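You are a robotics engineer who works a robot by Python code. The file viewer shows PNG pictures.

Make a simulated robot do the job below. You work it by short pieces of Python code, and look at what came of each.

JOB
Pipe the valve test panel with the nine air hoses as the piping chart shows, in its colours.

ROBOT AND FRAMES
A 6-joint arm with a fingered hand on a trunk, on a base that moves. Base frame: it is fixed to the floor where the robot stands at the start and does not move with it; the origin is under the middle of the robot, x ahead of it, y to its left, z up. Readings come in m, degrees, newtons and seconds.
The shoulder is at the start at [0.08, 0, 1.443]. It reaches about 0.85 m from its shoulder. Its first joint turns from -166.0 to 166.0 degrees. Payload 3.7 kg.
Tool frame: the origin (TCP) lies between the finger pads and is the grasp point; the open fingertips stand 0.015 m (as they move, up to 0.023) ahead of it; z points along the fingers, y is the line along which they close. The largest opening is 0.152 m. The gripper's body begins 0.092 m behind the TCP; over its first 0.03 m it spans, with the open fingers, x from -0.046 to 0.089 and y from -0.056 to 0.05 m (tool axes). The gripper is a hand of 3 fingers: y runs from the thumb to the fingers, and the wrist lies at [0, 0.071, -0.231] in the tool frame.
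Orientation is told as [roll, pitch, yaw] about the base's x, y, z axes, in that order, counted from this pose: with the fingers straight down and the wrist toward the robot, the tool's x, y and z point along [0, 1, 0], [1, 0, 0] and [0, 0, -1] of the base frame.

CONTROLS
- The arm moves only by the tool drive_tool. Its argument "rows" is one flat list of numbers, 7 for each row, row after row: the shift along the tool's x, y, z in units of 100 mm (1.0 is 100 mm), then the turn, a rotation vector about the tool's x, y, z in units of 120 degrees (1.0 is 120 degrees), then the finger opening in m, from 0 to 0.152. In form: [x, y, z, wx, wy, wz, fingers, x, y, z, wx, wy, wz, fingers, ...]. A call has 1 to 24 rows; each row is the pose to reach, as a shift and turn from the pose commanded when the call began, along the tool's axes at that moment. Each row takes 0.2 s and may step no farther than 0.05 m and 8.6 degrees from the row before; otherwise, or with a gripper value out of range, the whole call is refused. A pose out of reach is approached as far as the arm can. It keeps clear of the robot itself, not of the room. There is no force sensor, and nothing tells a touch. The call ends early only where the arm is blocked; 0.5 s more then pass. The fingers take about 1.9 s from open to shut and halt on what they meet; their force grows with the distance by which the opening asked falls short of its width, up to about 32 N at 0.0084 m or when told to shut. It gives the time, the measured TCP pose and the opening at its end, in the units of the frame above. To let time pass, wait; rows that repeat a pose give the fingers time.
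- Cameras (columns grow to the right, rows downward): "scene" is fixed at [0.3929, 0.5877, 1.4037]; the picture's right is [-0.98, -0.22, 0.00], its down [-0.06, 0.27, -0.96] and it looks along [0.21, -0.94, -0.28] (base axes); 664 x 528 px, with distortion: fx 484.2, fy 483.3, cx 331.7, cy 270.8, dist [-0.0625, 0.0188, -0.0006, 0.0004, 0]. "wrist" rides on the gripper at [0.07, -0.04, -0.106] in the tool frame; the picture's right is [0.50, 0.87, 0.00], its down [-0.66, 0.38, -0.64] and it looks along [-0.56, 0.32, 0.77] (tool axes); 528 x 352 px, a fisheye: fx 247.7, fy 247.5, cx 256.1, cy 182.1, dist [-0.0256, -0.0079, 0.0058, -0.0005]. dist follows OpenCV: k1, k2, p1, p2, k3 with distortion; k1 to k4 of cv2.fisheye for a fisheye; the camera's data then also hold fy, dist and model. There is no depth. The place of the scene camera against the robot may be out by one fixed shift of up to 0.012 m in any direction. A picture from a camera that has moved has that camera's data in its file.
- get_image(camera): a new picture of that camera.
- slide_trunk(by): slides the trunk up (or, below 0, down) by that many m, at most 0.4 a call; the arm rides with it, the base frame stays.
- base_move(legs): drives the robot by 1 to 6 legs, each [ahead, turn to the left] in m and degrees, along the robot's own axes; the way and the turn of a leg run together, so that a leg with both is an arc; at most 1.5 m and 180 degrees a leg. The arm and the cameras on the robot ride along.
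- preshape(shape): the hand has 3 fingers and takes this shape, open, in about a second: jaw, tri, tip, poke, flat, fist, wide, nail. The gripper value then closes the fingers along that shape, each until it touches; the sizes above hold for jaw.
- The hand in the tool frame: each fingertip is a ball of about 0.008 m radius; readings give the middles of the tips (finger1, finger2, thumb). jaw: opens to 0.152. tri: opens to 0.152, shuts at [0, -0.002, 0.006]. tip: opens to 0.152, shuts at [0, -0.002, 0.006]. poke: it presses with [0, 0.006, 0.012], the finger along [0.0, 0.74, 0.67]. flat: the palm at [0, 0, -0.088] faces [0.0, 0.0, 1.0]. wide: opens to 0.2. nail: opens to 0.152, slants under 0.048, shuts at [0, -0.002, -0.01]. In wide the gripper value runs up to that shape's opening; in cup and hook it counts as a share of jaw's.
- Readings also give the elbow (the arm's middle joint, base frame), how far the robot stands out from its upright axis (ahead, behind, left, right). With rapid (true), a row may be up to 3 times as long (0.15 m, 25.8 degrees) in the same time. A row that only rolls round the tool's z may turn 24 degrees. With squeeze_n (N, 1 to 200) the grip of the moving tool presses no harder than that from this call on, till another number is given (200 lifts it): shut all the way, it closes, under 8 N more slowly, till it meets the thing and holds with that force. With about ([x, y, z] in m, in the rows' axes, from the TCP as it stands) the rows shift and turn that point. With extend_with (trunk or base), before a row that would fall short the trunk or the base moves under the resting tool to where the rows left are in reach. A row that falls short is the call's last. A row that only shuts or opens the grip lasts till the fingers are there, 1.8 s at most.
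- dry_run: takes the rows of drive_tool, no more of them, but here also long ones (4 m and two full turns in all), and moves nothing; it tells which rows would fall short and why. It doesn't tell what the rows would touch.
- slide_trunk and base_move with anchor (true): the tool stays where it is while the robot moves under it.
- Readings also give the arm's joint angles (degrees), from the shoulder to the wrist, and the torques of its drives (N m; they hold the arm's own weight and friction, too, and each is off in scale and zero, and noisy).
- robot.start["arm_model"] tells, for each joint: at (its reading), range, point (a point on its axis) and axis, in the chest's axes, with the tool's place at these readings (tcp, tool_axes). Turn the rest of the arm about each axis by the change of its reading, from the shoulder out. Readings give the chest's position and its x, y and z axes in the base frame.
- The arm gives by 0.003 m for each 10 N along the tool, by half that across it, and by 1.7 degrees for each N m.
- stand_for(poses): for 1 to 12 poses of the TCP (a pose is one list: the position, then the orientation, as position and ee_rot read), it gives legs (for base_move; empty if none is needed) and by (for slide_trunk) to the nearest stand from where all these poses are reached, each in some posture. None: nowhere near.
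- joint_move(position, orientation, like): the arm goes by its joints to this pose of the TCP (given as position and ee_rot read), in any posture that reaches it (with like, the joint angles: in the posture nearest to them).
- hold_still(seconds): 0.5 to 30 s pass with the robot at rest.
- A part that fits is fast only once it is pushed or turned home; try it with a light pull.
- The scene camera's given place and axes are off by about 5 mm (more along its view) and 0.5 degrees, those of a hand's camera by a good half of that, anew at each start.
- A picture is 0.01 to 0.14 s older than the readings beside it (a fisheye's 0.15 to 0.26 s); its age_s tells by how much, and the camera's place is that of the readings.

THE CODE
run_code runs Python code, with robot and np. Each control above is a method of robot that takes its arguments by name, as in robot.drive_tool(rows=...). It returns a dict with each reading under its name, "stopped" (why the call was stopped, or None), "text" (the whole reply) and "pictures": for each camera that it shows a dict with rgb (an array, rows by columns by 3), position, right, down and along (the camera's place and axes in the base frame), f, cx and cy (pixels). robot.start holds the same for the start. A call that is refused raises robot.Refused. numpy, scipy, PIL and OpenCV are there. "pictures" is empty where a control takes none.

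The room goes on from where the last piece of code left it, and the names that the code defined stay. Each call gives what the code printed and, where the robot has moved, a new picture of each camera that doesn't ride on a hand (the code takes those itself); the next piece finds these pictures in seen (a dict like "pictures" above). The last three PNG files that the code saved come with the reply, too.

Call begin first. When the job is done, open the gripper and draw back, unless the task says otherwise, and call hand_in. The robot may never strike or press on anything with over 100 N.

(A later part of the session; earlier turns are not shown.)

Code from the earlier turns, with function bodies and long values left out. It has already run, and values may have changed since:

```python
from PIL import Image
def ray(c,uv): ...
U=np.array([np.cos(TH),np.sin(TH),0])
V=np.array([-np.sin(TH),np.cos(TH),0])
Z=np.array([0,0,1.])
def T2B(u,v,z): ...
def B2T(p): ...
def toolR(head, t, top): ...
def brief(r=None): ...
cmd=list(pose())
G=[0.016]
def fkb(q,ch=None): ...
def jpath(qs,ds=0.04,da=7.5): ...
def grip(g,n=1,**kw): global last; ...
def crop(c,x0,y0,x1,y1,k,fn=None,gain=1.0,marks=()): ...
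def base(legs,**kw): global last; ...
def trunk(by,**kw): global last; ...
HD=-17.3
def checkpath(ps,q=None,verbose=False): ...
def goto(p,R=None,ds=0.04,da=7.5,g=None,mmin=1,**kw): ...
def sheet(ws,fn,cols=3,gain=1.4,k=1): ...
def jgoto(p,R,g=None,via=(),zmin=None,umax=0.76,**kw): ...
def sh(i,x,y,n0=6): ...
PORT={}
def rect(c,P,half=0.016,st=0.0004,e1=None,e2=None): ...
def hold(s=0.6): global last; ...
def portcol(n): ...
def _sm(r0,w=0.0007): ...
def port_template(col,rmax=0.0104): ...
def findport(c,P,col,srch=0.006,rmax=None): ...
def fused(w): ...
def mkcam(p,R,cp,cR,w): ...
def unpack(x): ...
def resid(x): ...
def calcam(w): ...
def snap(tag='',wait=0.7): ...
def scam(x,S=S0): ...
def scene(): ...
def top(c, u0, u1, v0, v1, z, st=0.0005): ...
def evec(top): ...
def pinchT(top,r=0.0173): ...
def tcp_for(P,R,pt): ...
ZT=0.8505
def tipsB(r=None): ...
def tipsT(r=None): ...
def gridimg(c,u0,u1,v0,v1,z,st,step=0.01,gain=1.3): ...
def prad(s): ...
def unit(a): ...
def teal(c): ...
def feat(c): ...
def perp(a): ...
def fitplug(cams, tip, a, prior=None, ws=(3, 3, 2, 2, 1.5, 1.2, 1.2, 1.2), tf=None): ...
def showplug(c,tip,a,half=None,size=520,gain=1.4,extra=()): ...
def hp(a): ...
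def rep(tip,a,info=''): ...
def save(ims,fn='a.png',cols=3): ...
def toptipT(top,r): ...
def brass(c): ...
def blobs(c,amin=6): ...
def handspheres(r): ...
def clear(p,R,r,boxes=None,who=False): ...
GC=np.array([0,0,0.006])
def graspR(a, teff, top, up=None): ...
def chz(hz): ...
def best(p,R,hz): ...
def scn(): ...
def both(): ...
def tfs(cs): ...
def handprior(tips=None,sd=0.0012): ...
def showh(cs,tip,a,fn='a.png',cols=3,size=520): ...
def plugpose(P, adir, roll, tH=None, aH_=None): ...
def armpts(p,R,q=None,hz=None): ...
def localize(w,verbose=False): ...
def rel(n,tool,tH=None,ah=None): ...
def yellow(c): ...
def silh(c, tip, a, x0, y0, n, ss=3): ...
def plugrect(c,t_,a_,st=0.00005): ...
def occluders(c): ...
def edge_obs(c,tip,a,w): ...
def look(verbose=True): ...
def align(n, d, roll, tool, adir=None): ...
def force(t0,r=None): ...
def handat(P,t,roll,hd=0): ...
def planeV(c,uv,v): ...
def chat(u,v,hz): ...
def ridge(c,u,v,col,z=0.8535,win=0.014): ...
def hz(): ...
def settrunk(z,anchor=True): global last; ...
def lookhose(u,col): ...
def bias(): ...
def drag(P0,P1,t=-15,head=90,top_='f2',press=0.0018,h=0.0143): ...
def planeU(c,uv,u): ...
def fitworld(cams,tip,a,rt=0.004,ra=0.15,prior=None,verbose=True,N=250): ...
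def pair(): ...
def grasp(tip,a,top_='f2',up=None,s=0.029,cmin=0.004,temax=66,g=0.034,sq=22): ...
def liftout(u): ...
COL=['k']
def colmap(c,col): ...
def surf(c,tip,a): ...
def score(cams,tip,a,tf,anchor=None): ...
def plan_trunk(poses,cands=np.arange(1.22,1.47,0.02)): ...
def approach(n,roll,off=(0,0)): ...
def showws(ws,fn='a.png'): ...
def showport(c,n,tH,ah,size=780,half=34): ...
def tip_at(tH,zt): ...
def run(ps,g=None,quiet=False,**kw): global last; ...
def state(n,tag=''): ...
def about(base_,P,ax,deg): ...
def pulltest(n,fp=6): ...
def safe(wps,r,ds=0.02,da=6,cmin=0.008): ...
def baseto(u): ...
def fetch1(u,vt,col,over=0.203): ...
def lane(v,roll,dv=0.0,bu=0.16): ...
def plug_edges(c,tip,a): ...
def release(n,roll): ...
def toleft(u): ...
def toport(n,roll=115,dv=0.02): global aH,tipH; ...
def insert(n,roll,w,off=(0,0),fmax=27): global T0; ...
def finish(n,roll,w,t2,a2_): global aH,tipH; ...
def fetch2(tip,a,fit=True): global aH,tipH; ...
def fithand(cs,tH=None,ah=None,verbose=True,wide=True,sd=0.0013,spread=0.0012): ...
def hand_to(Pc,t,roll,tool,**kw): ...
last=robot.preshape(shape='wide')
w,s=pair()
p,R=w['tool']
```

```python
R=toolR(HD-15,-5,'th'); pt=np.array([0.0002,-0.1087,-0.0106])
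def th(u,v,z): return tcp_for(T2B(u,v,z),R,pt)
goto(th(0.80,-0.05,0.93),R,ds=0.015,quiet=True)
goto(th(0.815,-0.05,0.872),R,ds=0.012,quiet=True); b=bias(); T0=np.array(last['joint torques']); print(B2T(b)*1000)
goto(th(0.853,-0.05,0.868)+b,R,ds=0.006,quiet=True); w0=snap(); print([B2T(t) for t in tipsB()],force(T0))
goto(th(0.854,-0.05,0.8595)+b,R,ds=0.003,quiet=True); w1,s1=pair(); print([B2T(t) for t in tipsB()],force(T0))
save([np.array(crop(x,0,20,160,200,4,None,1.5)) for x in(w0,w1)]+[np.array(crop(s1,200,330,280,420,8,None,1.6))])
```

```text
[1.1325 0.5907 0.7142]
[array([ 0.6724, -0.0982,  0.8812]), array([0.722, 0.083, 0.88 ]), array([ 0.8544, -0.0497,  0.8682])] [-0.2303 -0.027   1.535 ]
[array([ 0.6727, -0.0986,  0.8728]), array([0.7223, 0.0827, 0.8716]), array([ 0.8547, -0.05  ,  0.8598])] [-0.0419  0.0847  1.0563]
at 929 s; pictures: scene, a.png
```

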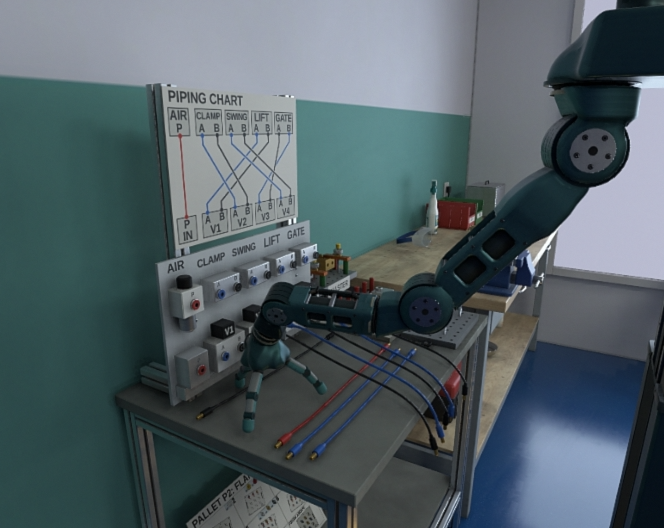

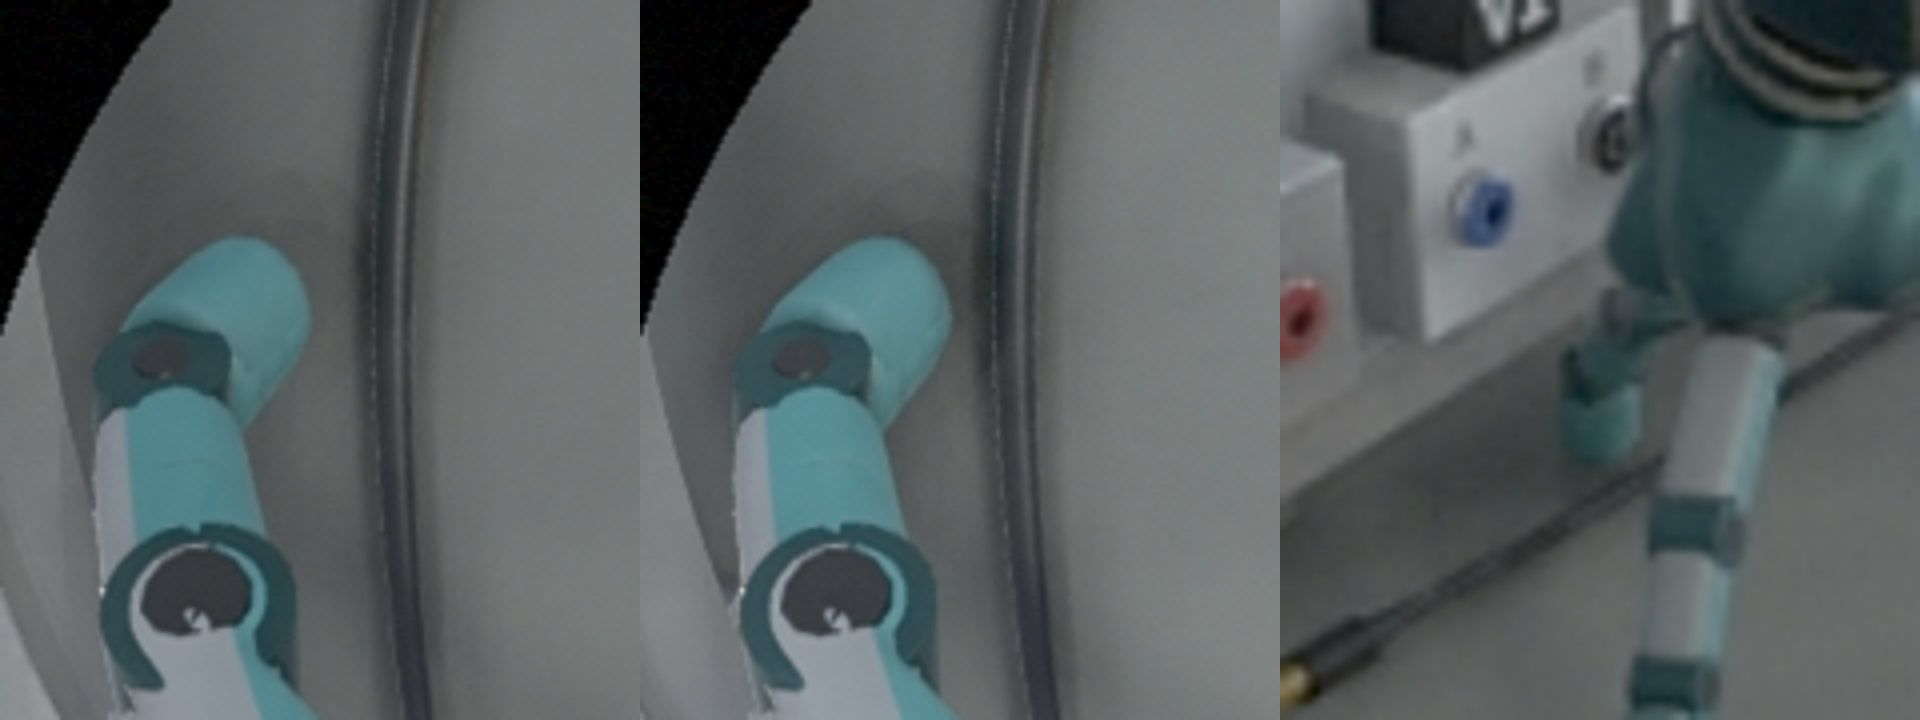

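```python
goto(cmd[0]-0.0007*Z,quiet=True)
goto(cmd[0]-0.03*U,ds=0.003,quiet=True); w0=snap(); print([B2T(t) for t in tipsB()],force(T0))
goto(cmd[0]-0.055*U,ds=0.004,quiet=True); w1,s1=pair(); print([B2T(t) for t in tipsB()],force(T0))
save([np.array(crop(x,0,0,264,352,2,None,1.5)) for x in(w0,w1)])
gridimg(s1,0.45,0.92,-0.45,0.14,ZT+0.003,0.0005,0.02,1.6).save('b.png')
```

```text
[array([ 0.6441, -0.0978,  0.8737]), array([0.6936, 0.0834, 0.8722]), array([ 0.8262, -0.0491,  0.8611])] [-0.7342  0.0998  0.4652]
[array([ 0.5881, -0.098 ,  0.8728]), array([0.6373, 0.0834, 0.8716]), array([ 0.7692, -0.0491,  0.8611])] [ 0.096  -0.1381 -1.7783]
at 937 s; pictures: scene, a.png, b.png
```

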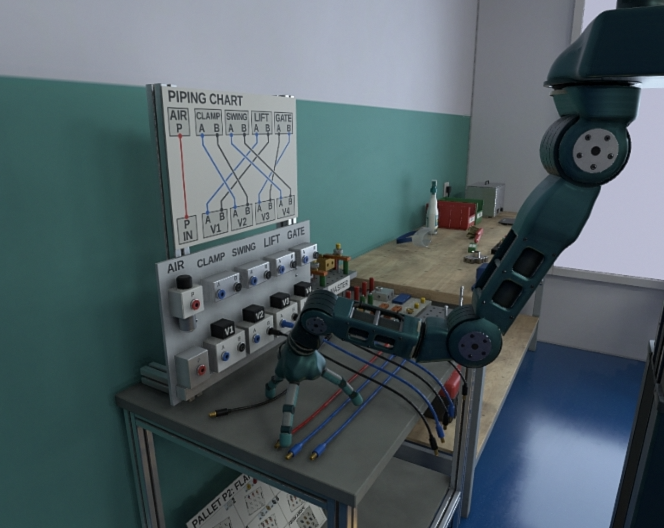

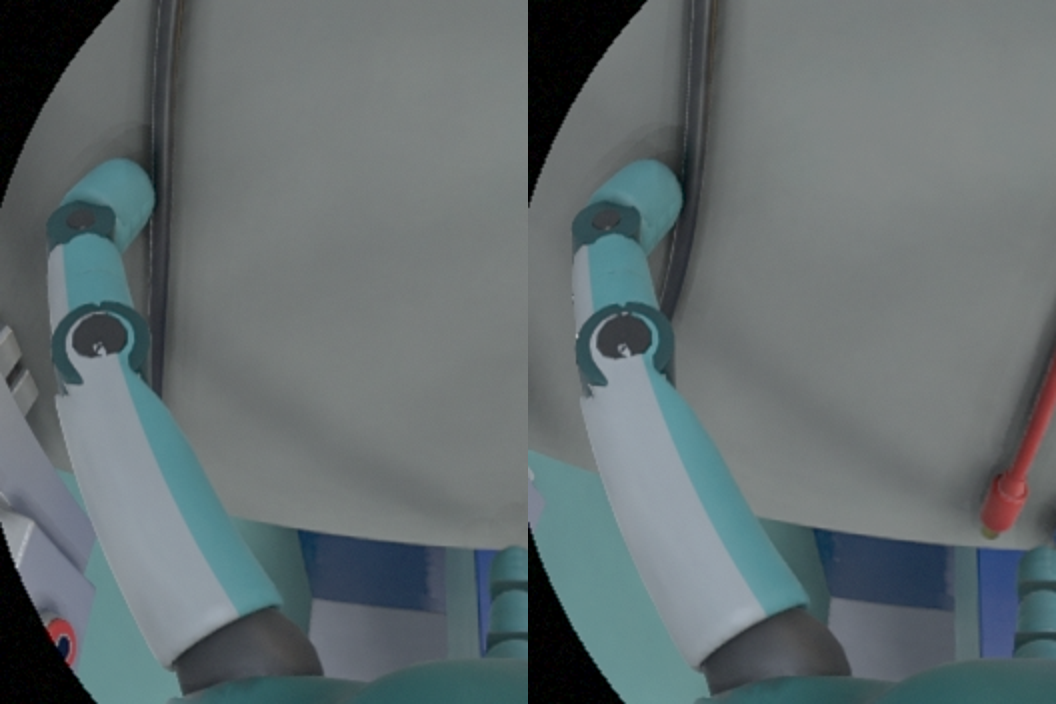

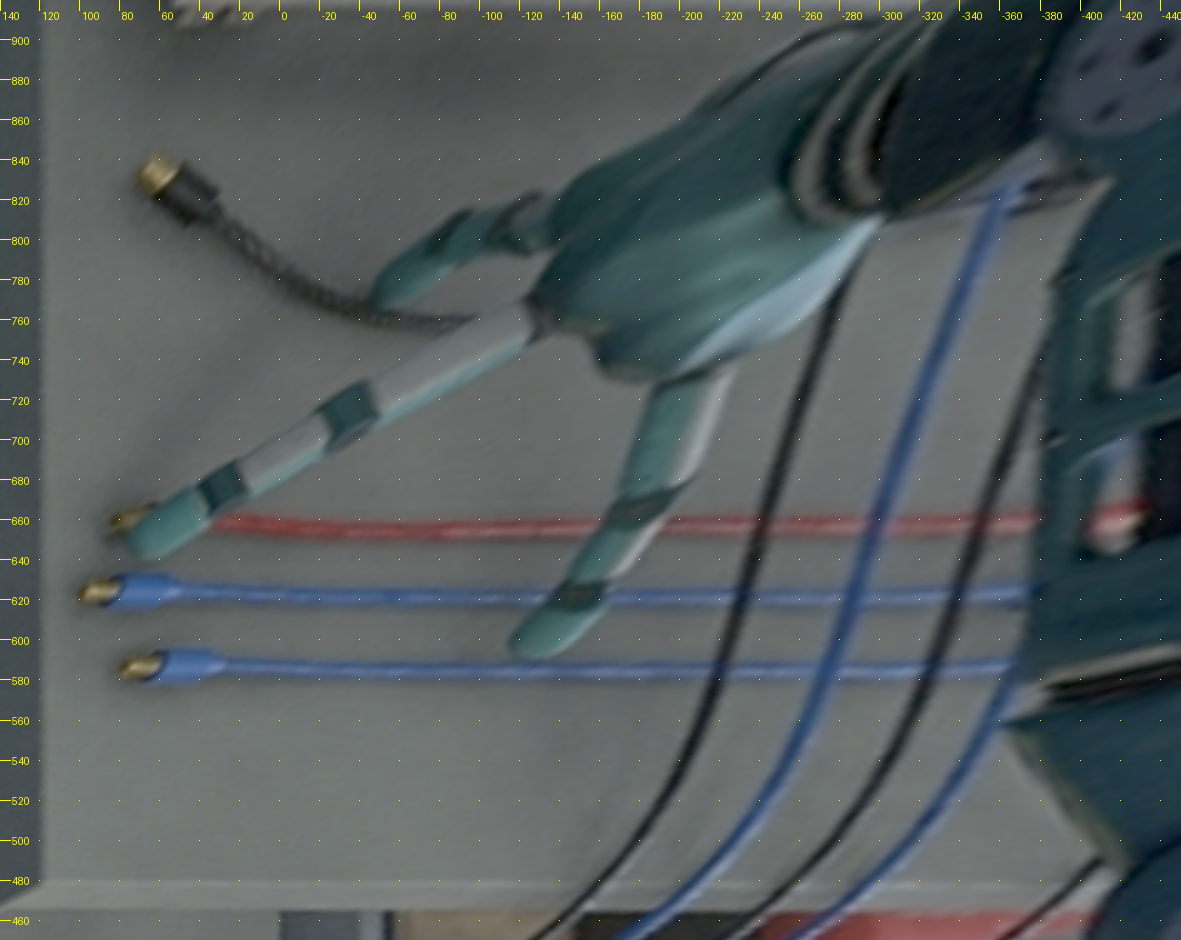

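```python
goto(cmd[0]-0.015*U,ds=0.004,quiet=True); goto(cmd[0]+0.004*U,ds=0.002,quiet=True); goto(cmd[0]+0.02*Z,ds=0.005,quiet=True)
goto(th(0.80,0.03,0.885),R,ds=0.012,quiet=True); w1,s1=pair()
gridimg(s1,0.65,0.92,-0.15,0.14,ZT+0.005,0.0005,0.02,1.6).save('a.png')
gridimg(w1,0.65,0.92,-0.15,0.14,ZT+0.005,0.0005,0.02,1.6).save('b.png')
```

```text
at 943 s; pictures: scene, a.png, b.png
```

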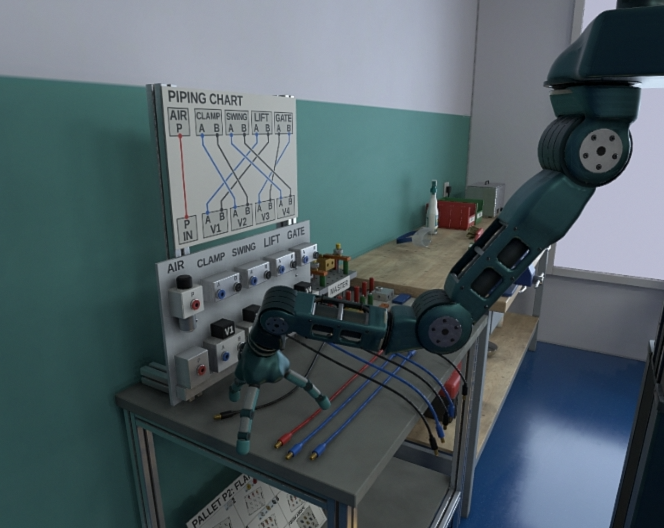

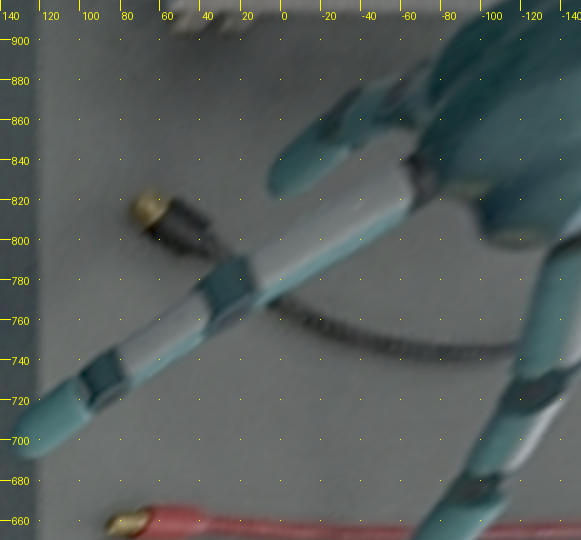

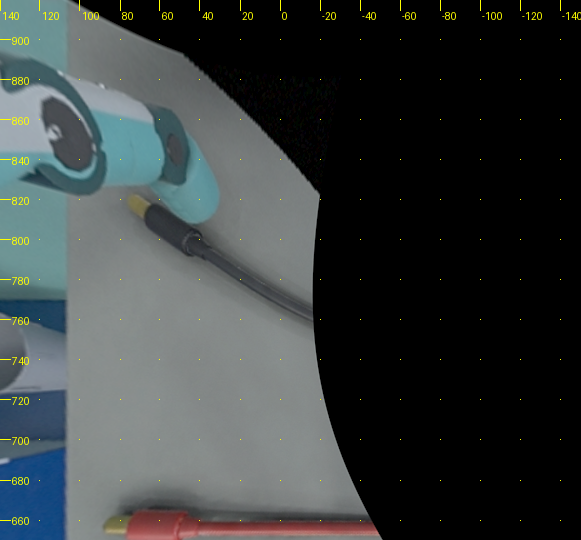

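```python
goto(th(0.828,0.046,0.88)+b,R,ds=0.008,quiet=True); goto(th(0.828,0.046,0.8600)+b,R,ds=0.005,quiet=True)
goto(th(0.79,0.060,0.8600)+b,R,ds=0.004,quiet=True); goto(th(0.748,0.066,0.860)+b,R,ds=0.004,quiet=True); w0,s0=pair()
goto(cmd[0]+0.005*U,ds=0.002,quiet=True); goto(cmd[0]+0.03*Z,ds=0.006,quiet=True); goto(cmd[0]+0.05*Z+0.03*U-0.04*V,ds=0.02,quiet=True)
last=robot.preshape(shape='jaw'); G[0]=0.152; grip(0.04); w1,s1=pair(); print(tipsT())
gridimg(s1,0.55,0.92,-0.35,0.14,ZT+0.005,0.0005,0.02,1.6).save('a.png')
gridimg(w1,0.55,0.92,-0.15,0.14,ZT+0.005,0.0005,0.02,1.6).save('b.png')
```

```text
[[ 24.6  13.9   5.2]
 [-24.6  14.7   5.8]
 [  0.5 -28.9   5.9]]
at 960 s; pictures: scene, a.png, b.png
```

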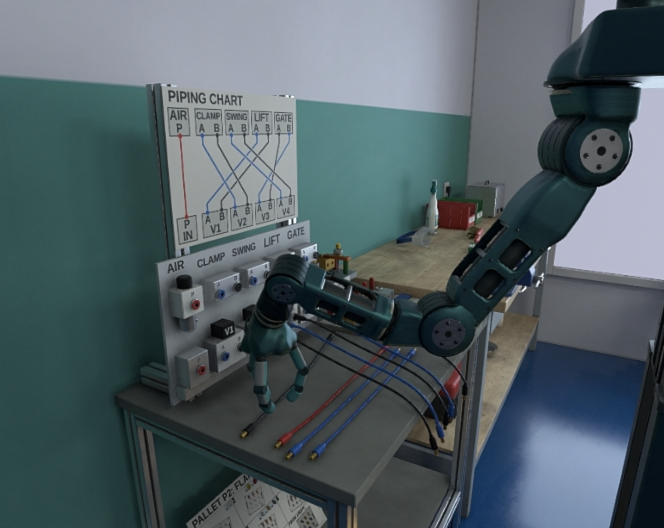

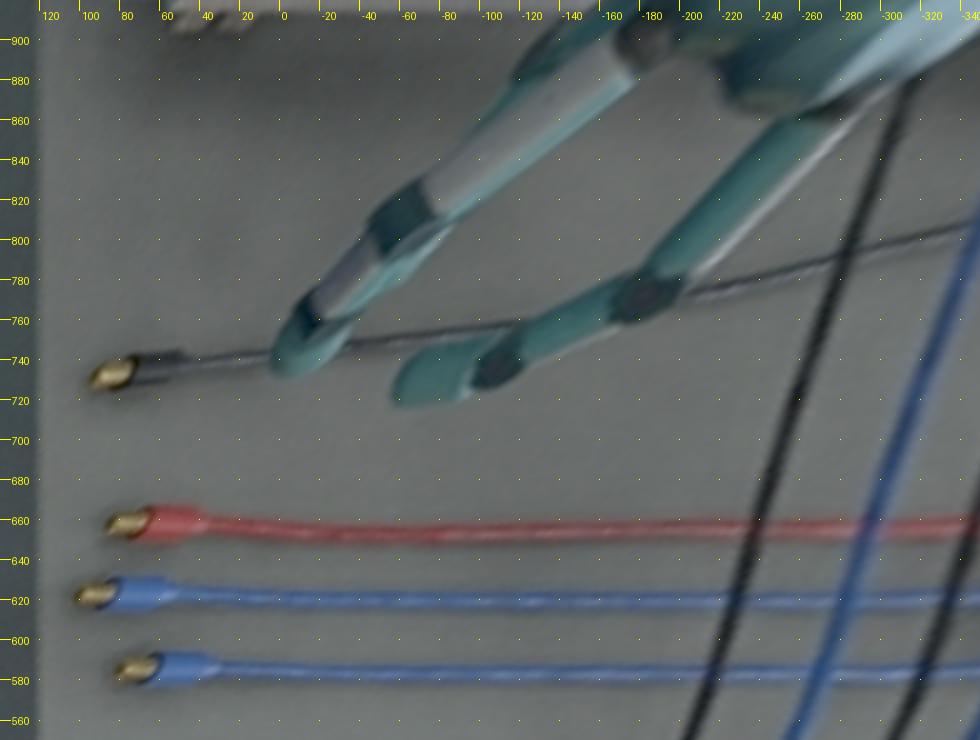

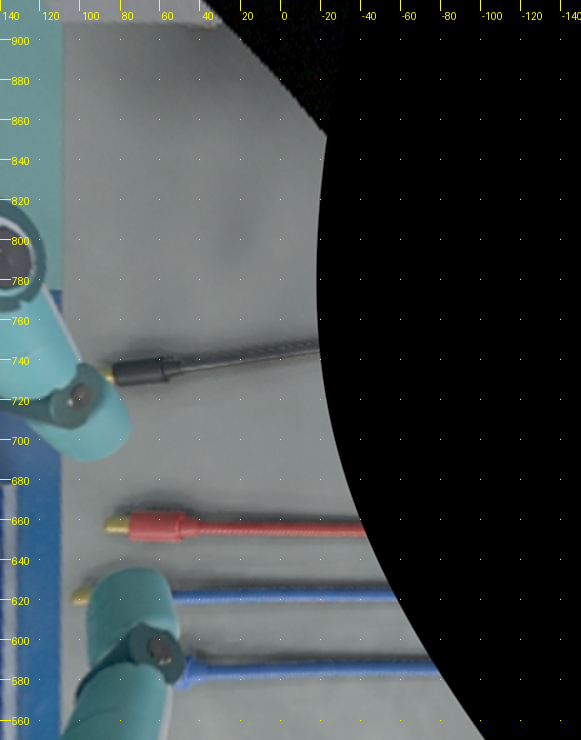

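```python
w=lookhose(0.622,'b'); uu=np.mean([ridge(w,0.622,v,'b')[0] for v in(0.01,0.0,-0.01)]); print(uu)
tip,a=fetch1(uu,0.102,'b')
```

```text
hose [[0.6224, 60.7127], [0.6224, 63.5013], [0.6224, 68.3516]]
0.622375
trunk 1.34 18.04776088266506
press [0.6237 0.0002 0.8629] [-0.4 -0.2 -0.9]
end [0.6208 0.0992 0.8638] [-0.9  1.6 -0.1]
   fit 159.9 [0.6206 0.1694 0.7832] (91.1, -56.2) {'n': [75, 88], 'rms': 0.4895958836922796}
   fit 159.8 [0.6206 0.1694 0.7832] (91.1, -56.1) {'n': [74, 88], 'rms': 0.489595210511382}
   fit 159.7 [0.6206 0.1695 0.7833] (91.2, -56.5) {'n': [71, 87], 'rms': 0.4481519673444202}
at 983 s; pictures: scene, a.png
```

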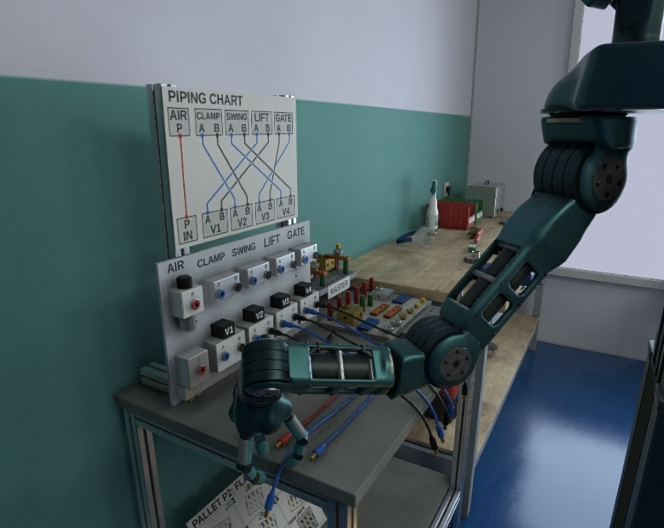

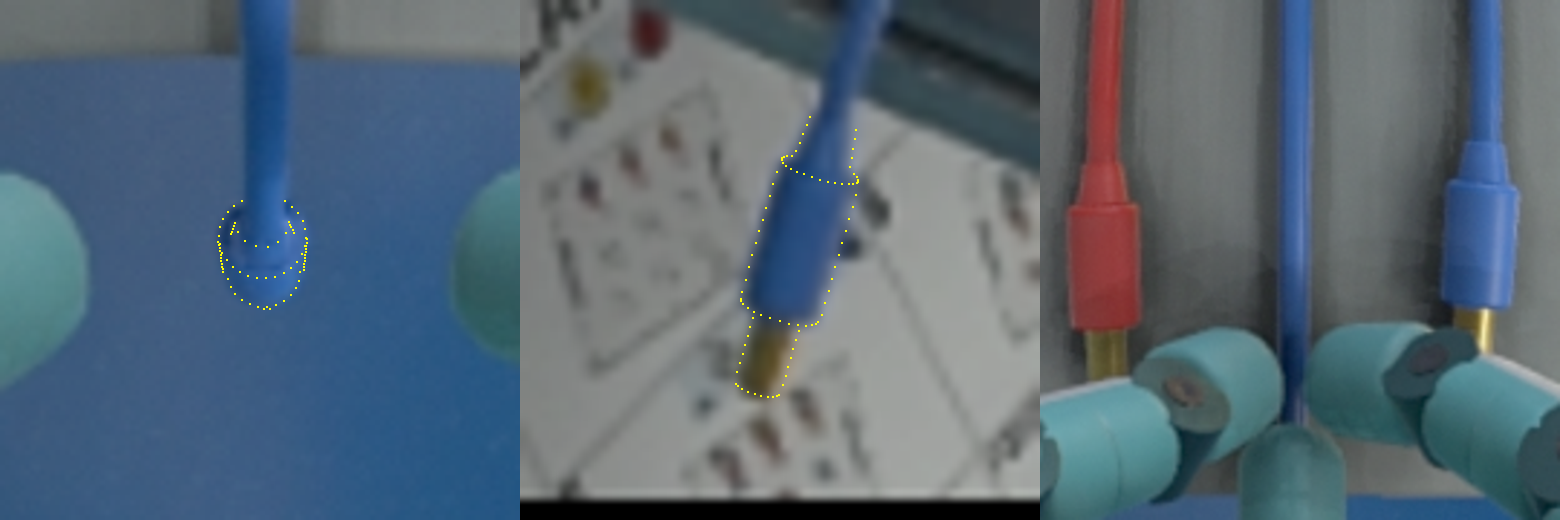

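```python
fetch2(tip,a); print(tipsT())
```

```text
teff 52 clear 0.0044 [-48, 33, 57, -42, -84, -102]
at [ 0.5  0.1 -0.3] F [ 0.4 -0.1 -1.2]
g 0.0118 [[12.1, 7.6, 5.1], [-10.9, 6.6, 4.3], [-0.2, -10.4, 4.9]]
   fit 172.3 [-4.6  6.  34.2] [-0.155  0.148  0.977] {'n': [33, 64, 58], 'rms': 0.5068402492072144}
   fit 171.3 [-4.7  6.  34.2] [-0.155  0.148  0.977] {'n': [34, 63, 58], 'rms': 0.5115466132562037}
g 0.0116
[[ 11.9   7.7   5.6]
 [-10.9   6.6   4.3]
 [  0.2 -11.    4.3]]
at 1010 s; pictures: scene, b.png
```

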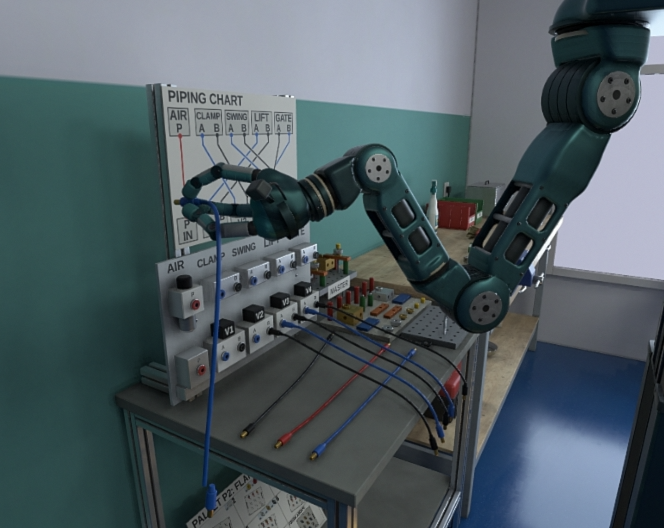

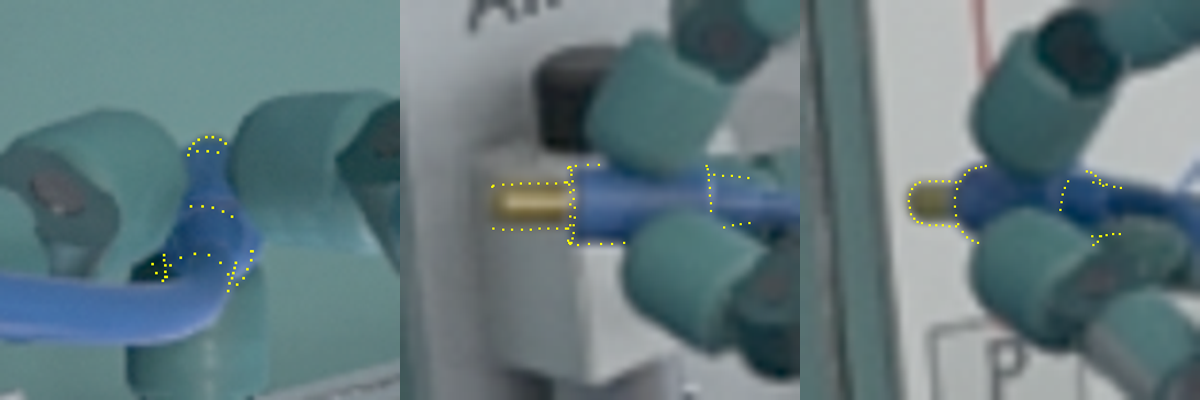

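```python
n='V2A'; baseto(0.16); w,s,t2,a2_=toport(n)
```

```text
base T [-0.0691 -0.1523  0.    ] -16.6 None
t 1020.4 stop None T [ 0.5106 -0.1013  1.3   ] rpy [92.7, -35.6, -97.0] g 0.0116 q [11.6, 13.3, 0.0, 133.4, 51.9, -90.3, 32.5]
base T [ 0.1646 -0.1521  0.    ] -17.0 None
t 1028.1 stop None T [ 0.7407 -0.0979  1.0604] rpy [-64.1, -63.5, 54.0] g 0.011 q [-11.9, -1.2, 0.0, 110.4, -21.4, -71.1, -5.6]
   fit 88.6 [-1.6  4.7 34.7] [-0.135  0.105  0.985] {'n': [34, 51], 'rms': 0.46151551725933093}
   fit 87.9 [-1.6  4.7 34.7] [-0.138  0.116  0.984] {'n': [31, 54], 'rms': 0.48976669495044245}
(array([-18.32,   0.06,   0.38]), (-0.2, -2.2))
   fit 76.8 [-1.7  4.9 35.2] [-0.137  0.112  0.984] {'n': [29, 40], 'rms': 0.35777060964298874}
   fit 76.1 [-1.4  4.8 35.1] [-0.099  0.088  0.991] {'n': [38, 44], 'rms': 0.5376475580900786}
(array([-12.03,   0.36,  -1.04]), (0.9, -1.6)) moved 0.4 clear 0.0126
at 1040 s; pictures: scene, a.png
```

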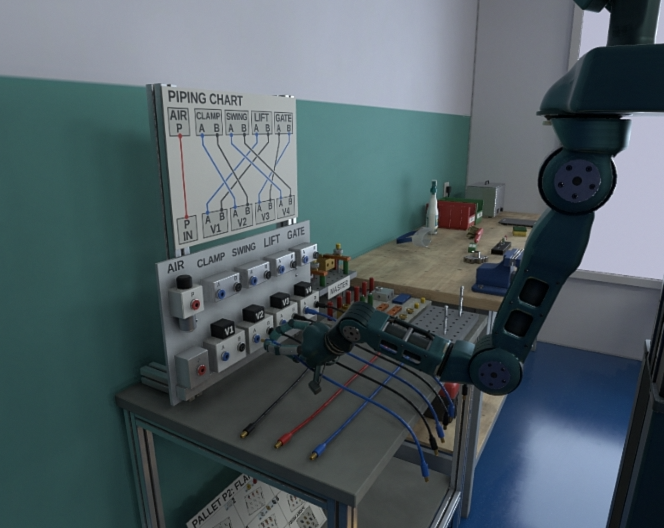

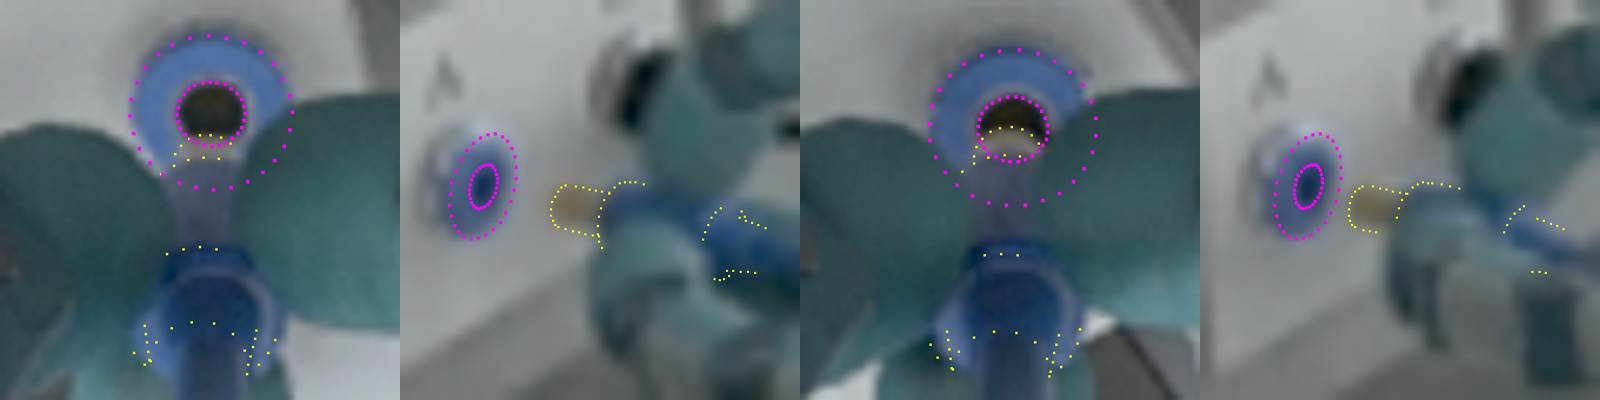

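```python
if finish(n,115,w,t2,a2_): release(n,115)
```

```text
at -4 (array([-4.51,  0.07,  0.21]), (0.1, -0.1))
[(0.6, 0), (1.4, 2), (2.8, 4), (5.0, 6), (6.4, 6), (7.5, 7), (8.5, 10), (9.0, 12), (12.5, 11), (13.7, 12), (13.9, 15), (14.1, 18), (14.2, 21)] last [14.23 -0.44 -0.53] [21.1  0.2 -2.1] 0.0117
   rest [13.63 -0.26 -0.25] (0.1, -0.0) F [ 8.   0.8 -1.4] 0.0115
   pull [12.81 -0.24  0.02] (0.1, -0.1) F [ 3.6  1.4 -1.5] 0.0109
   pull [13.01 -0.12  0.3 ] (0.1, -0.1) F [-1.   1.2 -0.5] 0.0108
   pull [12.83 -0.11  0.33] (0.1, -0.0) F [-4.   0.9 -1. ] 0.0108
   pull [12.1   0.21  0.37] (0.1, -0.0) F [-7.7  0.9 -0.7] 0.0108
HOLDS
at 1081 s; pictures: scene, c.png
```

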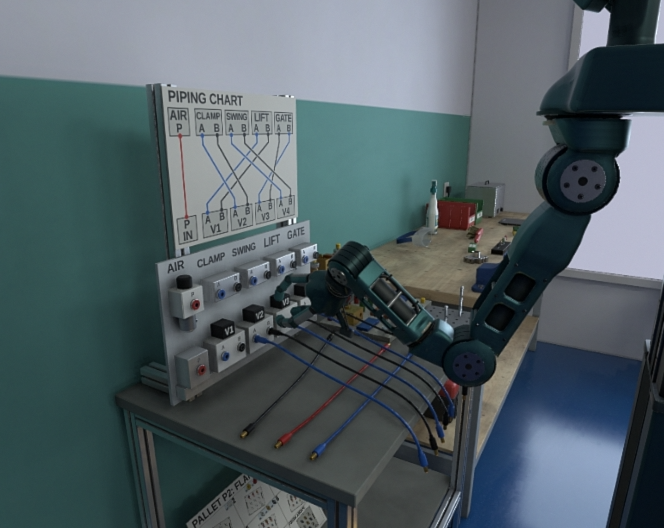

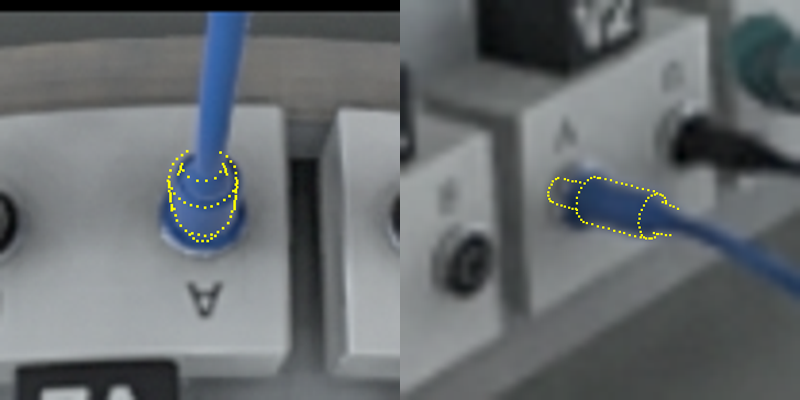

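```python
toleft(0.74); baseto(0.185); w=lookhose(0.743,'k')
vs=np.array([0.03,0.015,0.0,-0.015,-0.03]); us=np.array([ridge(w,0.745-0.13*v,v,'k',win=0.012) for v in vs]); print(us)
gridimg(w,0.55,0.85,-0.15,0.14,ZT+0.005,0.0005,0.02,1.6).save('b.png')
```

```text
base T [ 0.1836 -0.1467  0.    ] -16.7 None
t 1087.7 stop None T [0.7082 0.0154 0.9945] rpy [-17.2, -9.6, 124.2] g 0.0408 q [-18.8, 26.4, 0.0, 106.9, -18.6, -103.4, -123.8]
hose [[0.7426, 16.6781], [0.7459, 18.9166], [0.7489, 22.8165]]
[[ 0.741  14.6536]
 [ 0.7434 17.5892]
 [ 0.7459 18.9166]
 [ 0.7481 22.4394]
 [ 0.75   24.3638]]
at 1090 s; pictures: scene, b.png
```

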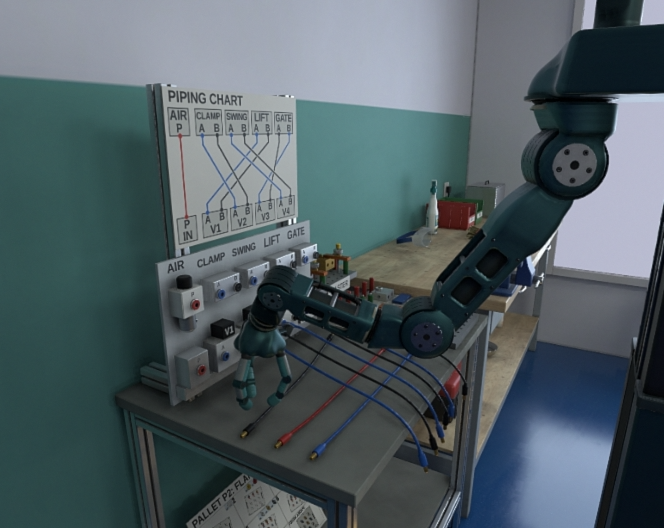

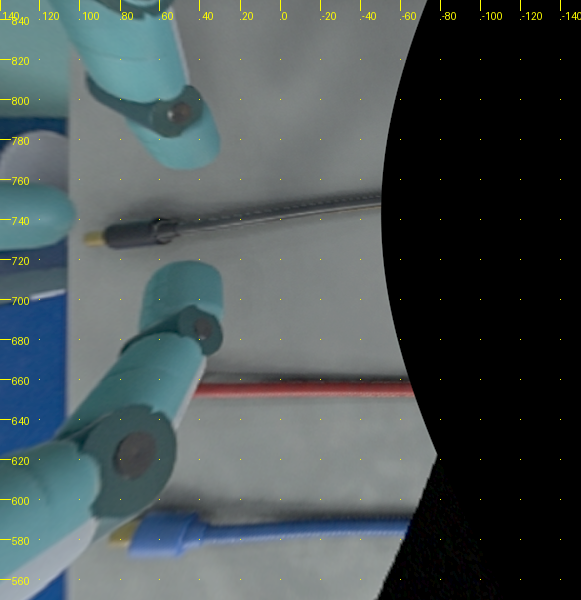

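```python
def afterdrag(u,w1,sl=0.0):
    s0=scene(); grip(0.045); hd=90-np.degrees(np.arctan(sl)); d=unit(V+sl*U)
    goto(T2B(u+sl*0.04,0.15,0.885),toolR(HD+hd,-10,'f2'),quiet=True); w,s=pair()
    tip,a=fitworld([w,s0],T2B(u+sl*0.06,0.170,0.780),unit(d*np.cos(1.0)-Z*np.sin(1.0)),rt=0.009,prior=lambda t,a:np.array([(t@U-u-sl*0.06)/0.006,(a@U-0.55*sl)/0.12]),N=700)
    save([showplug(c,tip,a) for c in(w,s0)]+[np.array(crop(w1,170,20,350,200,3,None,1.4).resize((520,520)))])
    return tip,a
def trunkfor(u,v0):
    a=unit(V*np.cos(1.0)-Z*np.sin(1.0)); R=graspR(a,54,'f2'); Rd=toolR(HD+90,-15,'f2')
    m,z=plan_trunk([(tcp_for(T2B(u,0.157,0.805),R,GC),R),(T2B(u,0.18,0.85),R),(T2B(u,v0,0.87),Rd),(T2B(u,0.1,0.87),Rd),(T2B(u,0.18,0.92),toolR(HD+90,35,'f2'))],np.arange(1.14,1.45,0.02)); print('trunk',z,m)
    return z
COL[0]='k'; z=trunkfor(0.735,0.0)
goto(T2B(0.74,0.01,0.93),toolR(HD+95,5,'f2'),quiet=True); settrunk(z)
w0,w1=drag(T2B(0.7464,-0.004,ZT),T2B(0.7316,0.102,ZT),head=98)
tip,a=afterdrag(0.730,w1,-0.14)
```

```text
trunk 1.22 14.96187918895437
press [ 0.7463 -0.0036  0.8653] [-0.1  0.   0.1]
end [0.7297 0.1024 0.8649] [-1.3  1.   0.7]
   fit 141.8 [0.7191 0.1691 0.7858] (98.5, -56.7) {'n': [76, 86], 'rms': 0.566115791735401}
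   fit 125.2 [0.7196 0.1629 0.7821] (100.7, -65.2) {'n': [65, 83], 'rms': 0.528376909318986}
   fit 119.3 [0.7212 0.1617 0.7824] (94.0, -69.7) {'n': [51, 76], 'rms': 0.4907642157870008}
at 1112 s; pictures: scene, a.png
```

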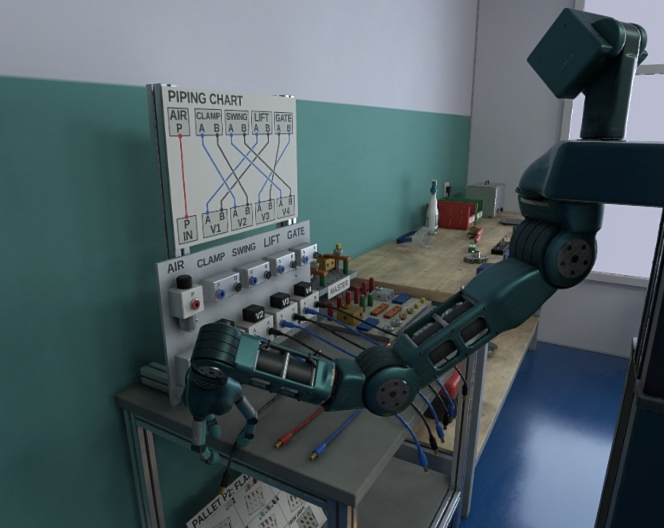

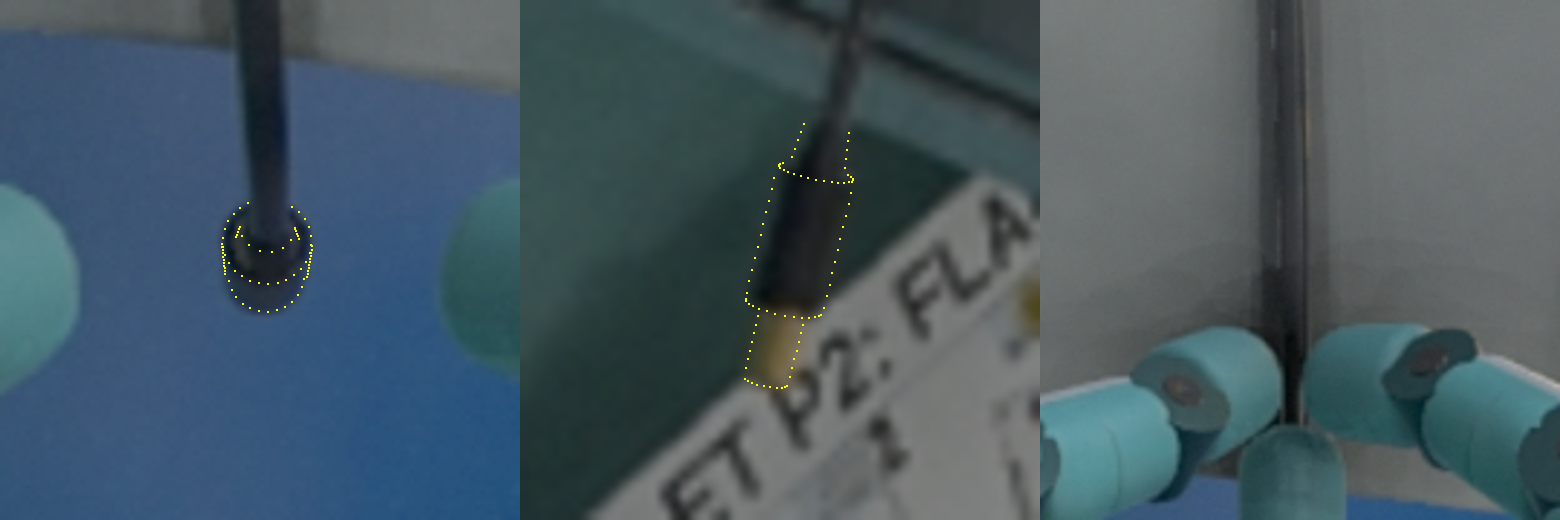

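```python
fetch2(tip,a); print(tipsT())
```

```text
teff 45 clear 0.0043 [-44, 47, 55, -45, -88, -122]
at [-1.4  1.  -0.3] F [ 0.1  0.2 -0.1]
g 0.0106 [[11.5, 6.2, 6.2], [-7.0, 4.1, 2.8], [0.4, -13.7, 5.7]]
   fit 123.7 [-7.4  3.2 36. ] [-0.334  0.162  0.929] {'n': [14, 48, 44], 'rms': 0.42321282356181483}
   fit 123.5 [-7.4  3.2 36. ] [-0.334  0.162  0.929] {'n': [14, 49, 44], 'rms': 0.4230860096174677}
g 0.0106
[[ 11.5   6.2   6.2]
 [ -6.    2.5   3. ]
 [  0.3 -13.4   5.7]]
at 1141 s; pictures: scene, b.png
```

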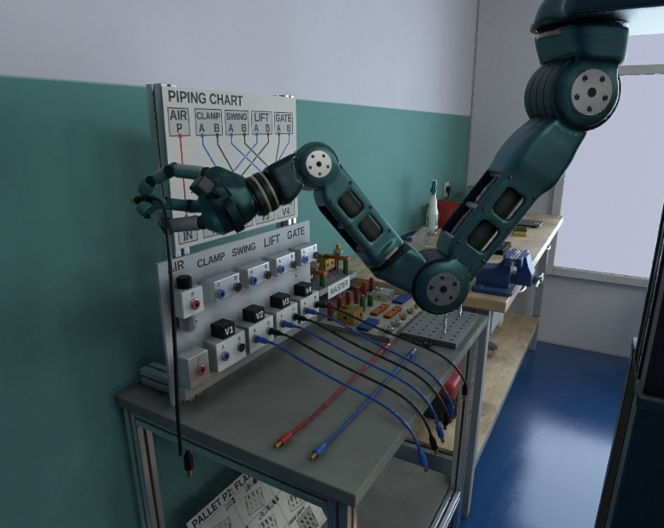

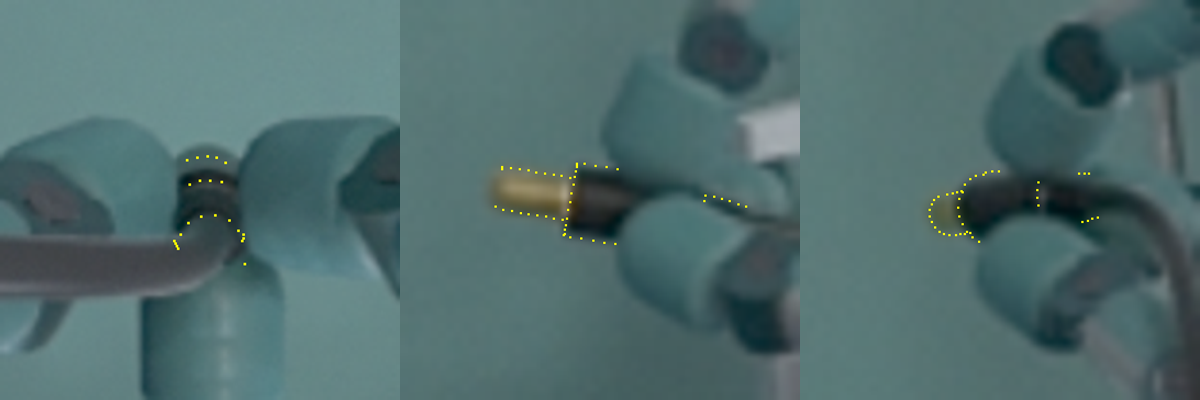

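```python
n='V1B'; baseto(0.16); w,s,t2,a2_=toport(n); print(tipsT())
```

```text
base T [ 0.1588 -0.1516  0.    ] -16.3 None
t 1146.5 stop None T [0.7539 0.1995 1.3112] rpy [90.1, -39.9, -87.3] g 0.0106 q [-34.0, 28.1, 0.0, 112.5, 17.1, -76.6, 45.6]
base T [-0.0667 -0.1514  0.    ] -16.7 None
t 1152.5 stop None T [ 0.5089 -0.0531  1.297 ] rpy [102.2, -37.7, -95.3] g 0.0107 q [7.1, 9.7, 0.0, 128.3, 55.5, -81.4, 18.5]
base T [ 0.1537 -0.1486  0.    ] -16.8 None
t 1160.2 stop None T [ 0.7329 -0.0501  1.0638] rpy [-51.1, -64.1, 51.4] g 0.0107 q [-13.5, 1.7, 0.0, 111.6, -13.0, -77.6, -13.9]
   fit 34.1 [-3.   7.7 34.8] [-0.25   0.315  0.915] {'n': [21, 45], 'rms': 0.4323749486029814}
   fit 33.4 [-2.1  9.4 33.6] [-0.24   0.35   0.905] {'n': [21, 50], 'rms': 0.47662268918385964}
(array([-21.75,   7.26,   6.04]), (11.1, 4.2))
   fit 26.0 [-3.4 10.1 31.9] [-0.287  0.376  0.881] {'n': [34, 20], 'rms': 0.48163761610662476}
   fit 25.7 [-5.3 11.7 36.1] [-0.283  0.381  0.881] {'n': [24, 23], 'rms': 0.463408747087635}
(array([-10.65,  -0.51,   2.35]), (-1.7, 3.6)) moved 2.7 clear 0.0058
[[ 11.5   6.2   6.2]
 [ -4.3   2.6   2.1]
 [  0.3 -13.4   5.7]]
at 1172 s; pictures: scene, a.png
```

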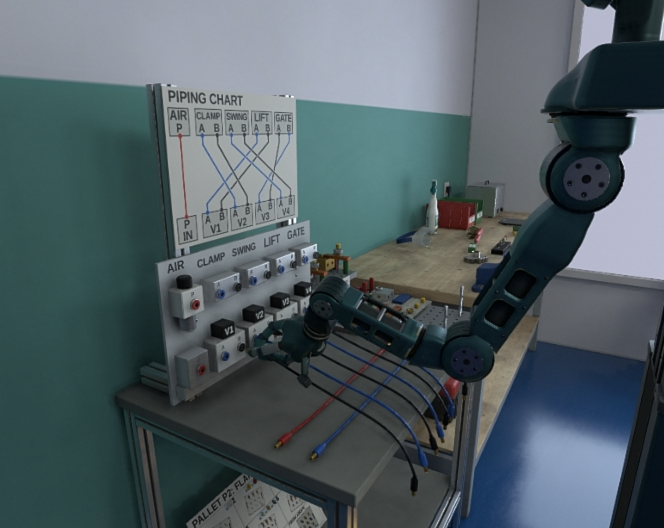

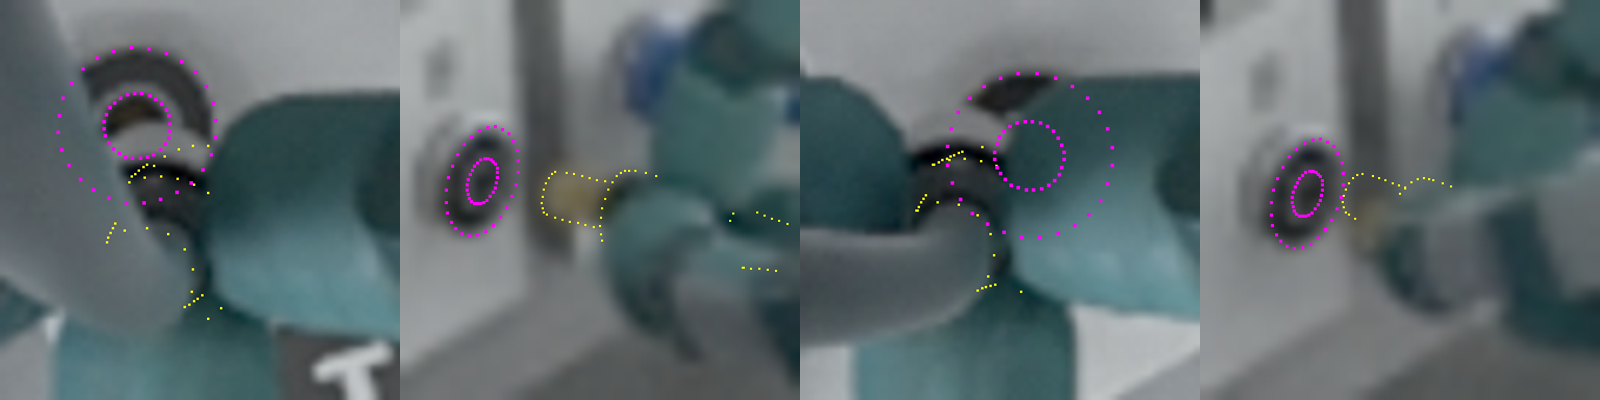

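```python
wA,sA=w,s
tipH=np.array([-0.0045,0.003,0.036]); aH=unit([-0.30,0.17,0.93])
goto(*plugpose(PORT[n]-0.016*U+0.002*Z,U,145),ds=0.006,da=6,quiet=True); wB,sB=look(); print(tipsT())
def big(c,tH,ah,size=520):
    return showplug(c,c['tool'][0]+c['tool'][1]@tH,c['tool'][1]@ah,size=size,gain=1.9,half=(40 if c['model']=='fisheye' else 20))
save([big(c,tipH,aH) for c in(wA,sA,wB,sB)],cols=2)
```

```text
   loc ['IN'] [-0.04  0.1  -0.15] [-0.  0.  0.] res 0.01
[[ 11.5   6.2   6.2]
 [ -4.3   2.6   2.1]
 [  0.3 -13.4   5.7]]
at 1175 s; pictures: scene, a.png
```

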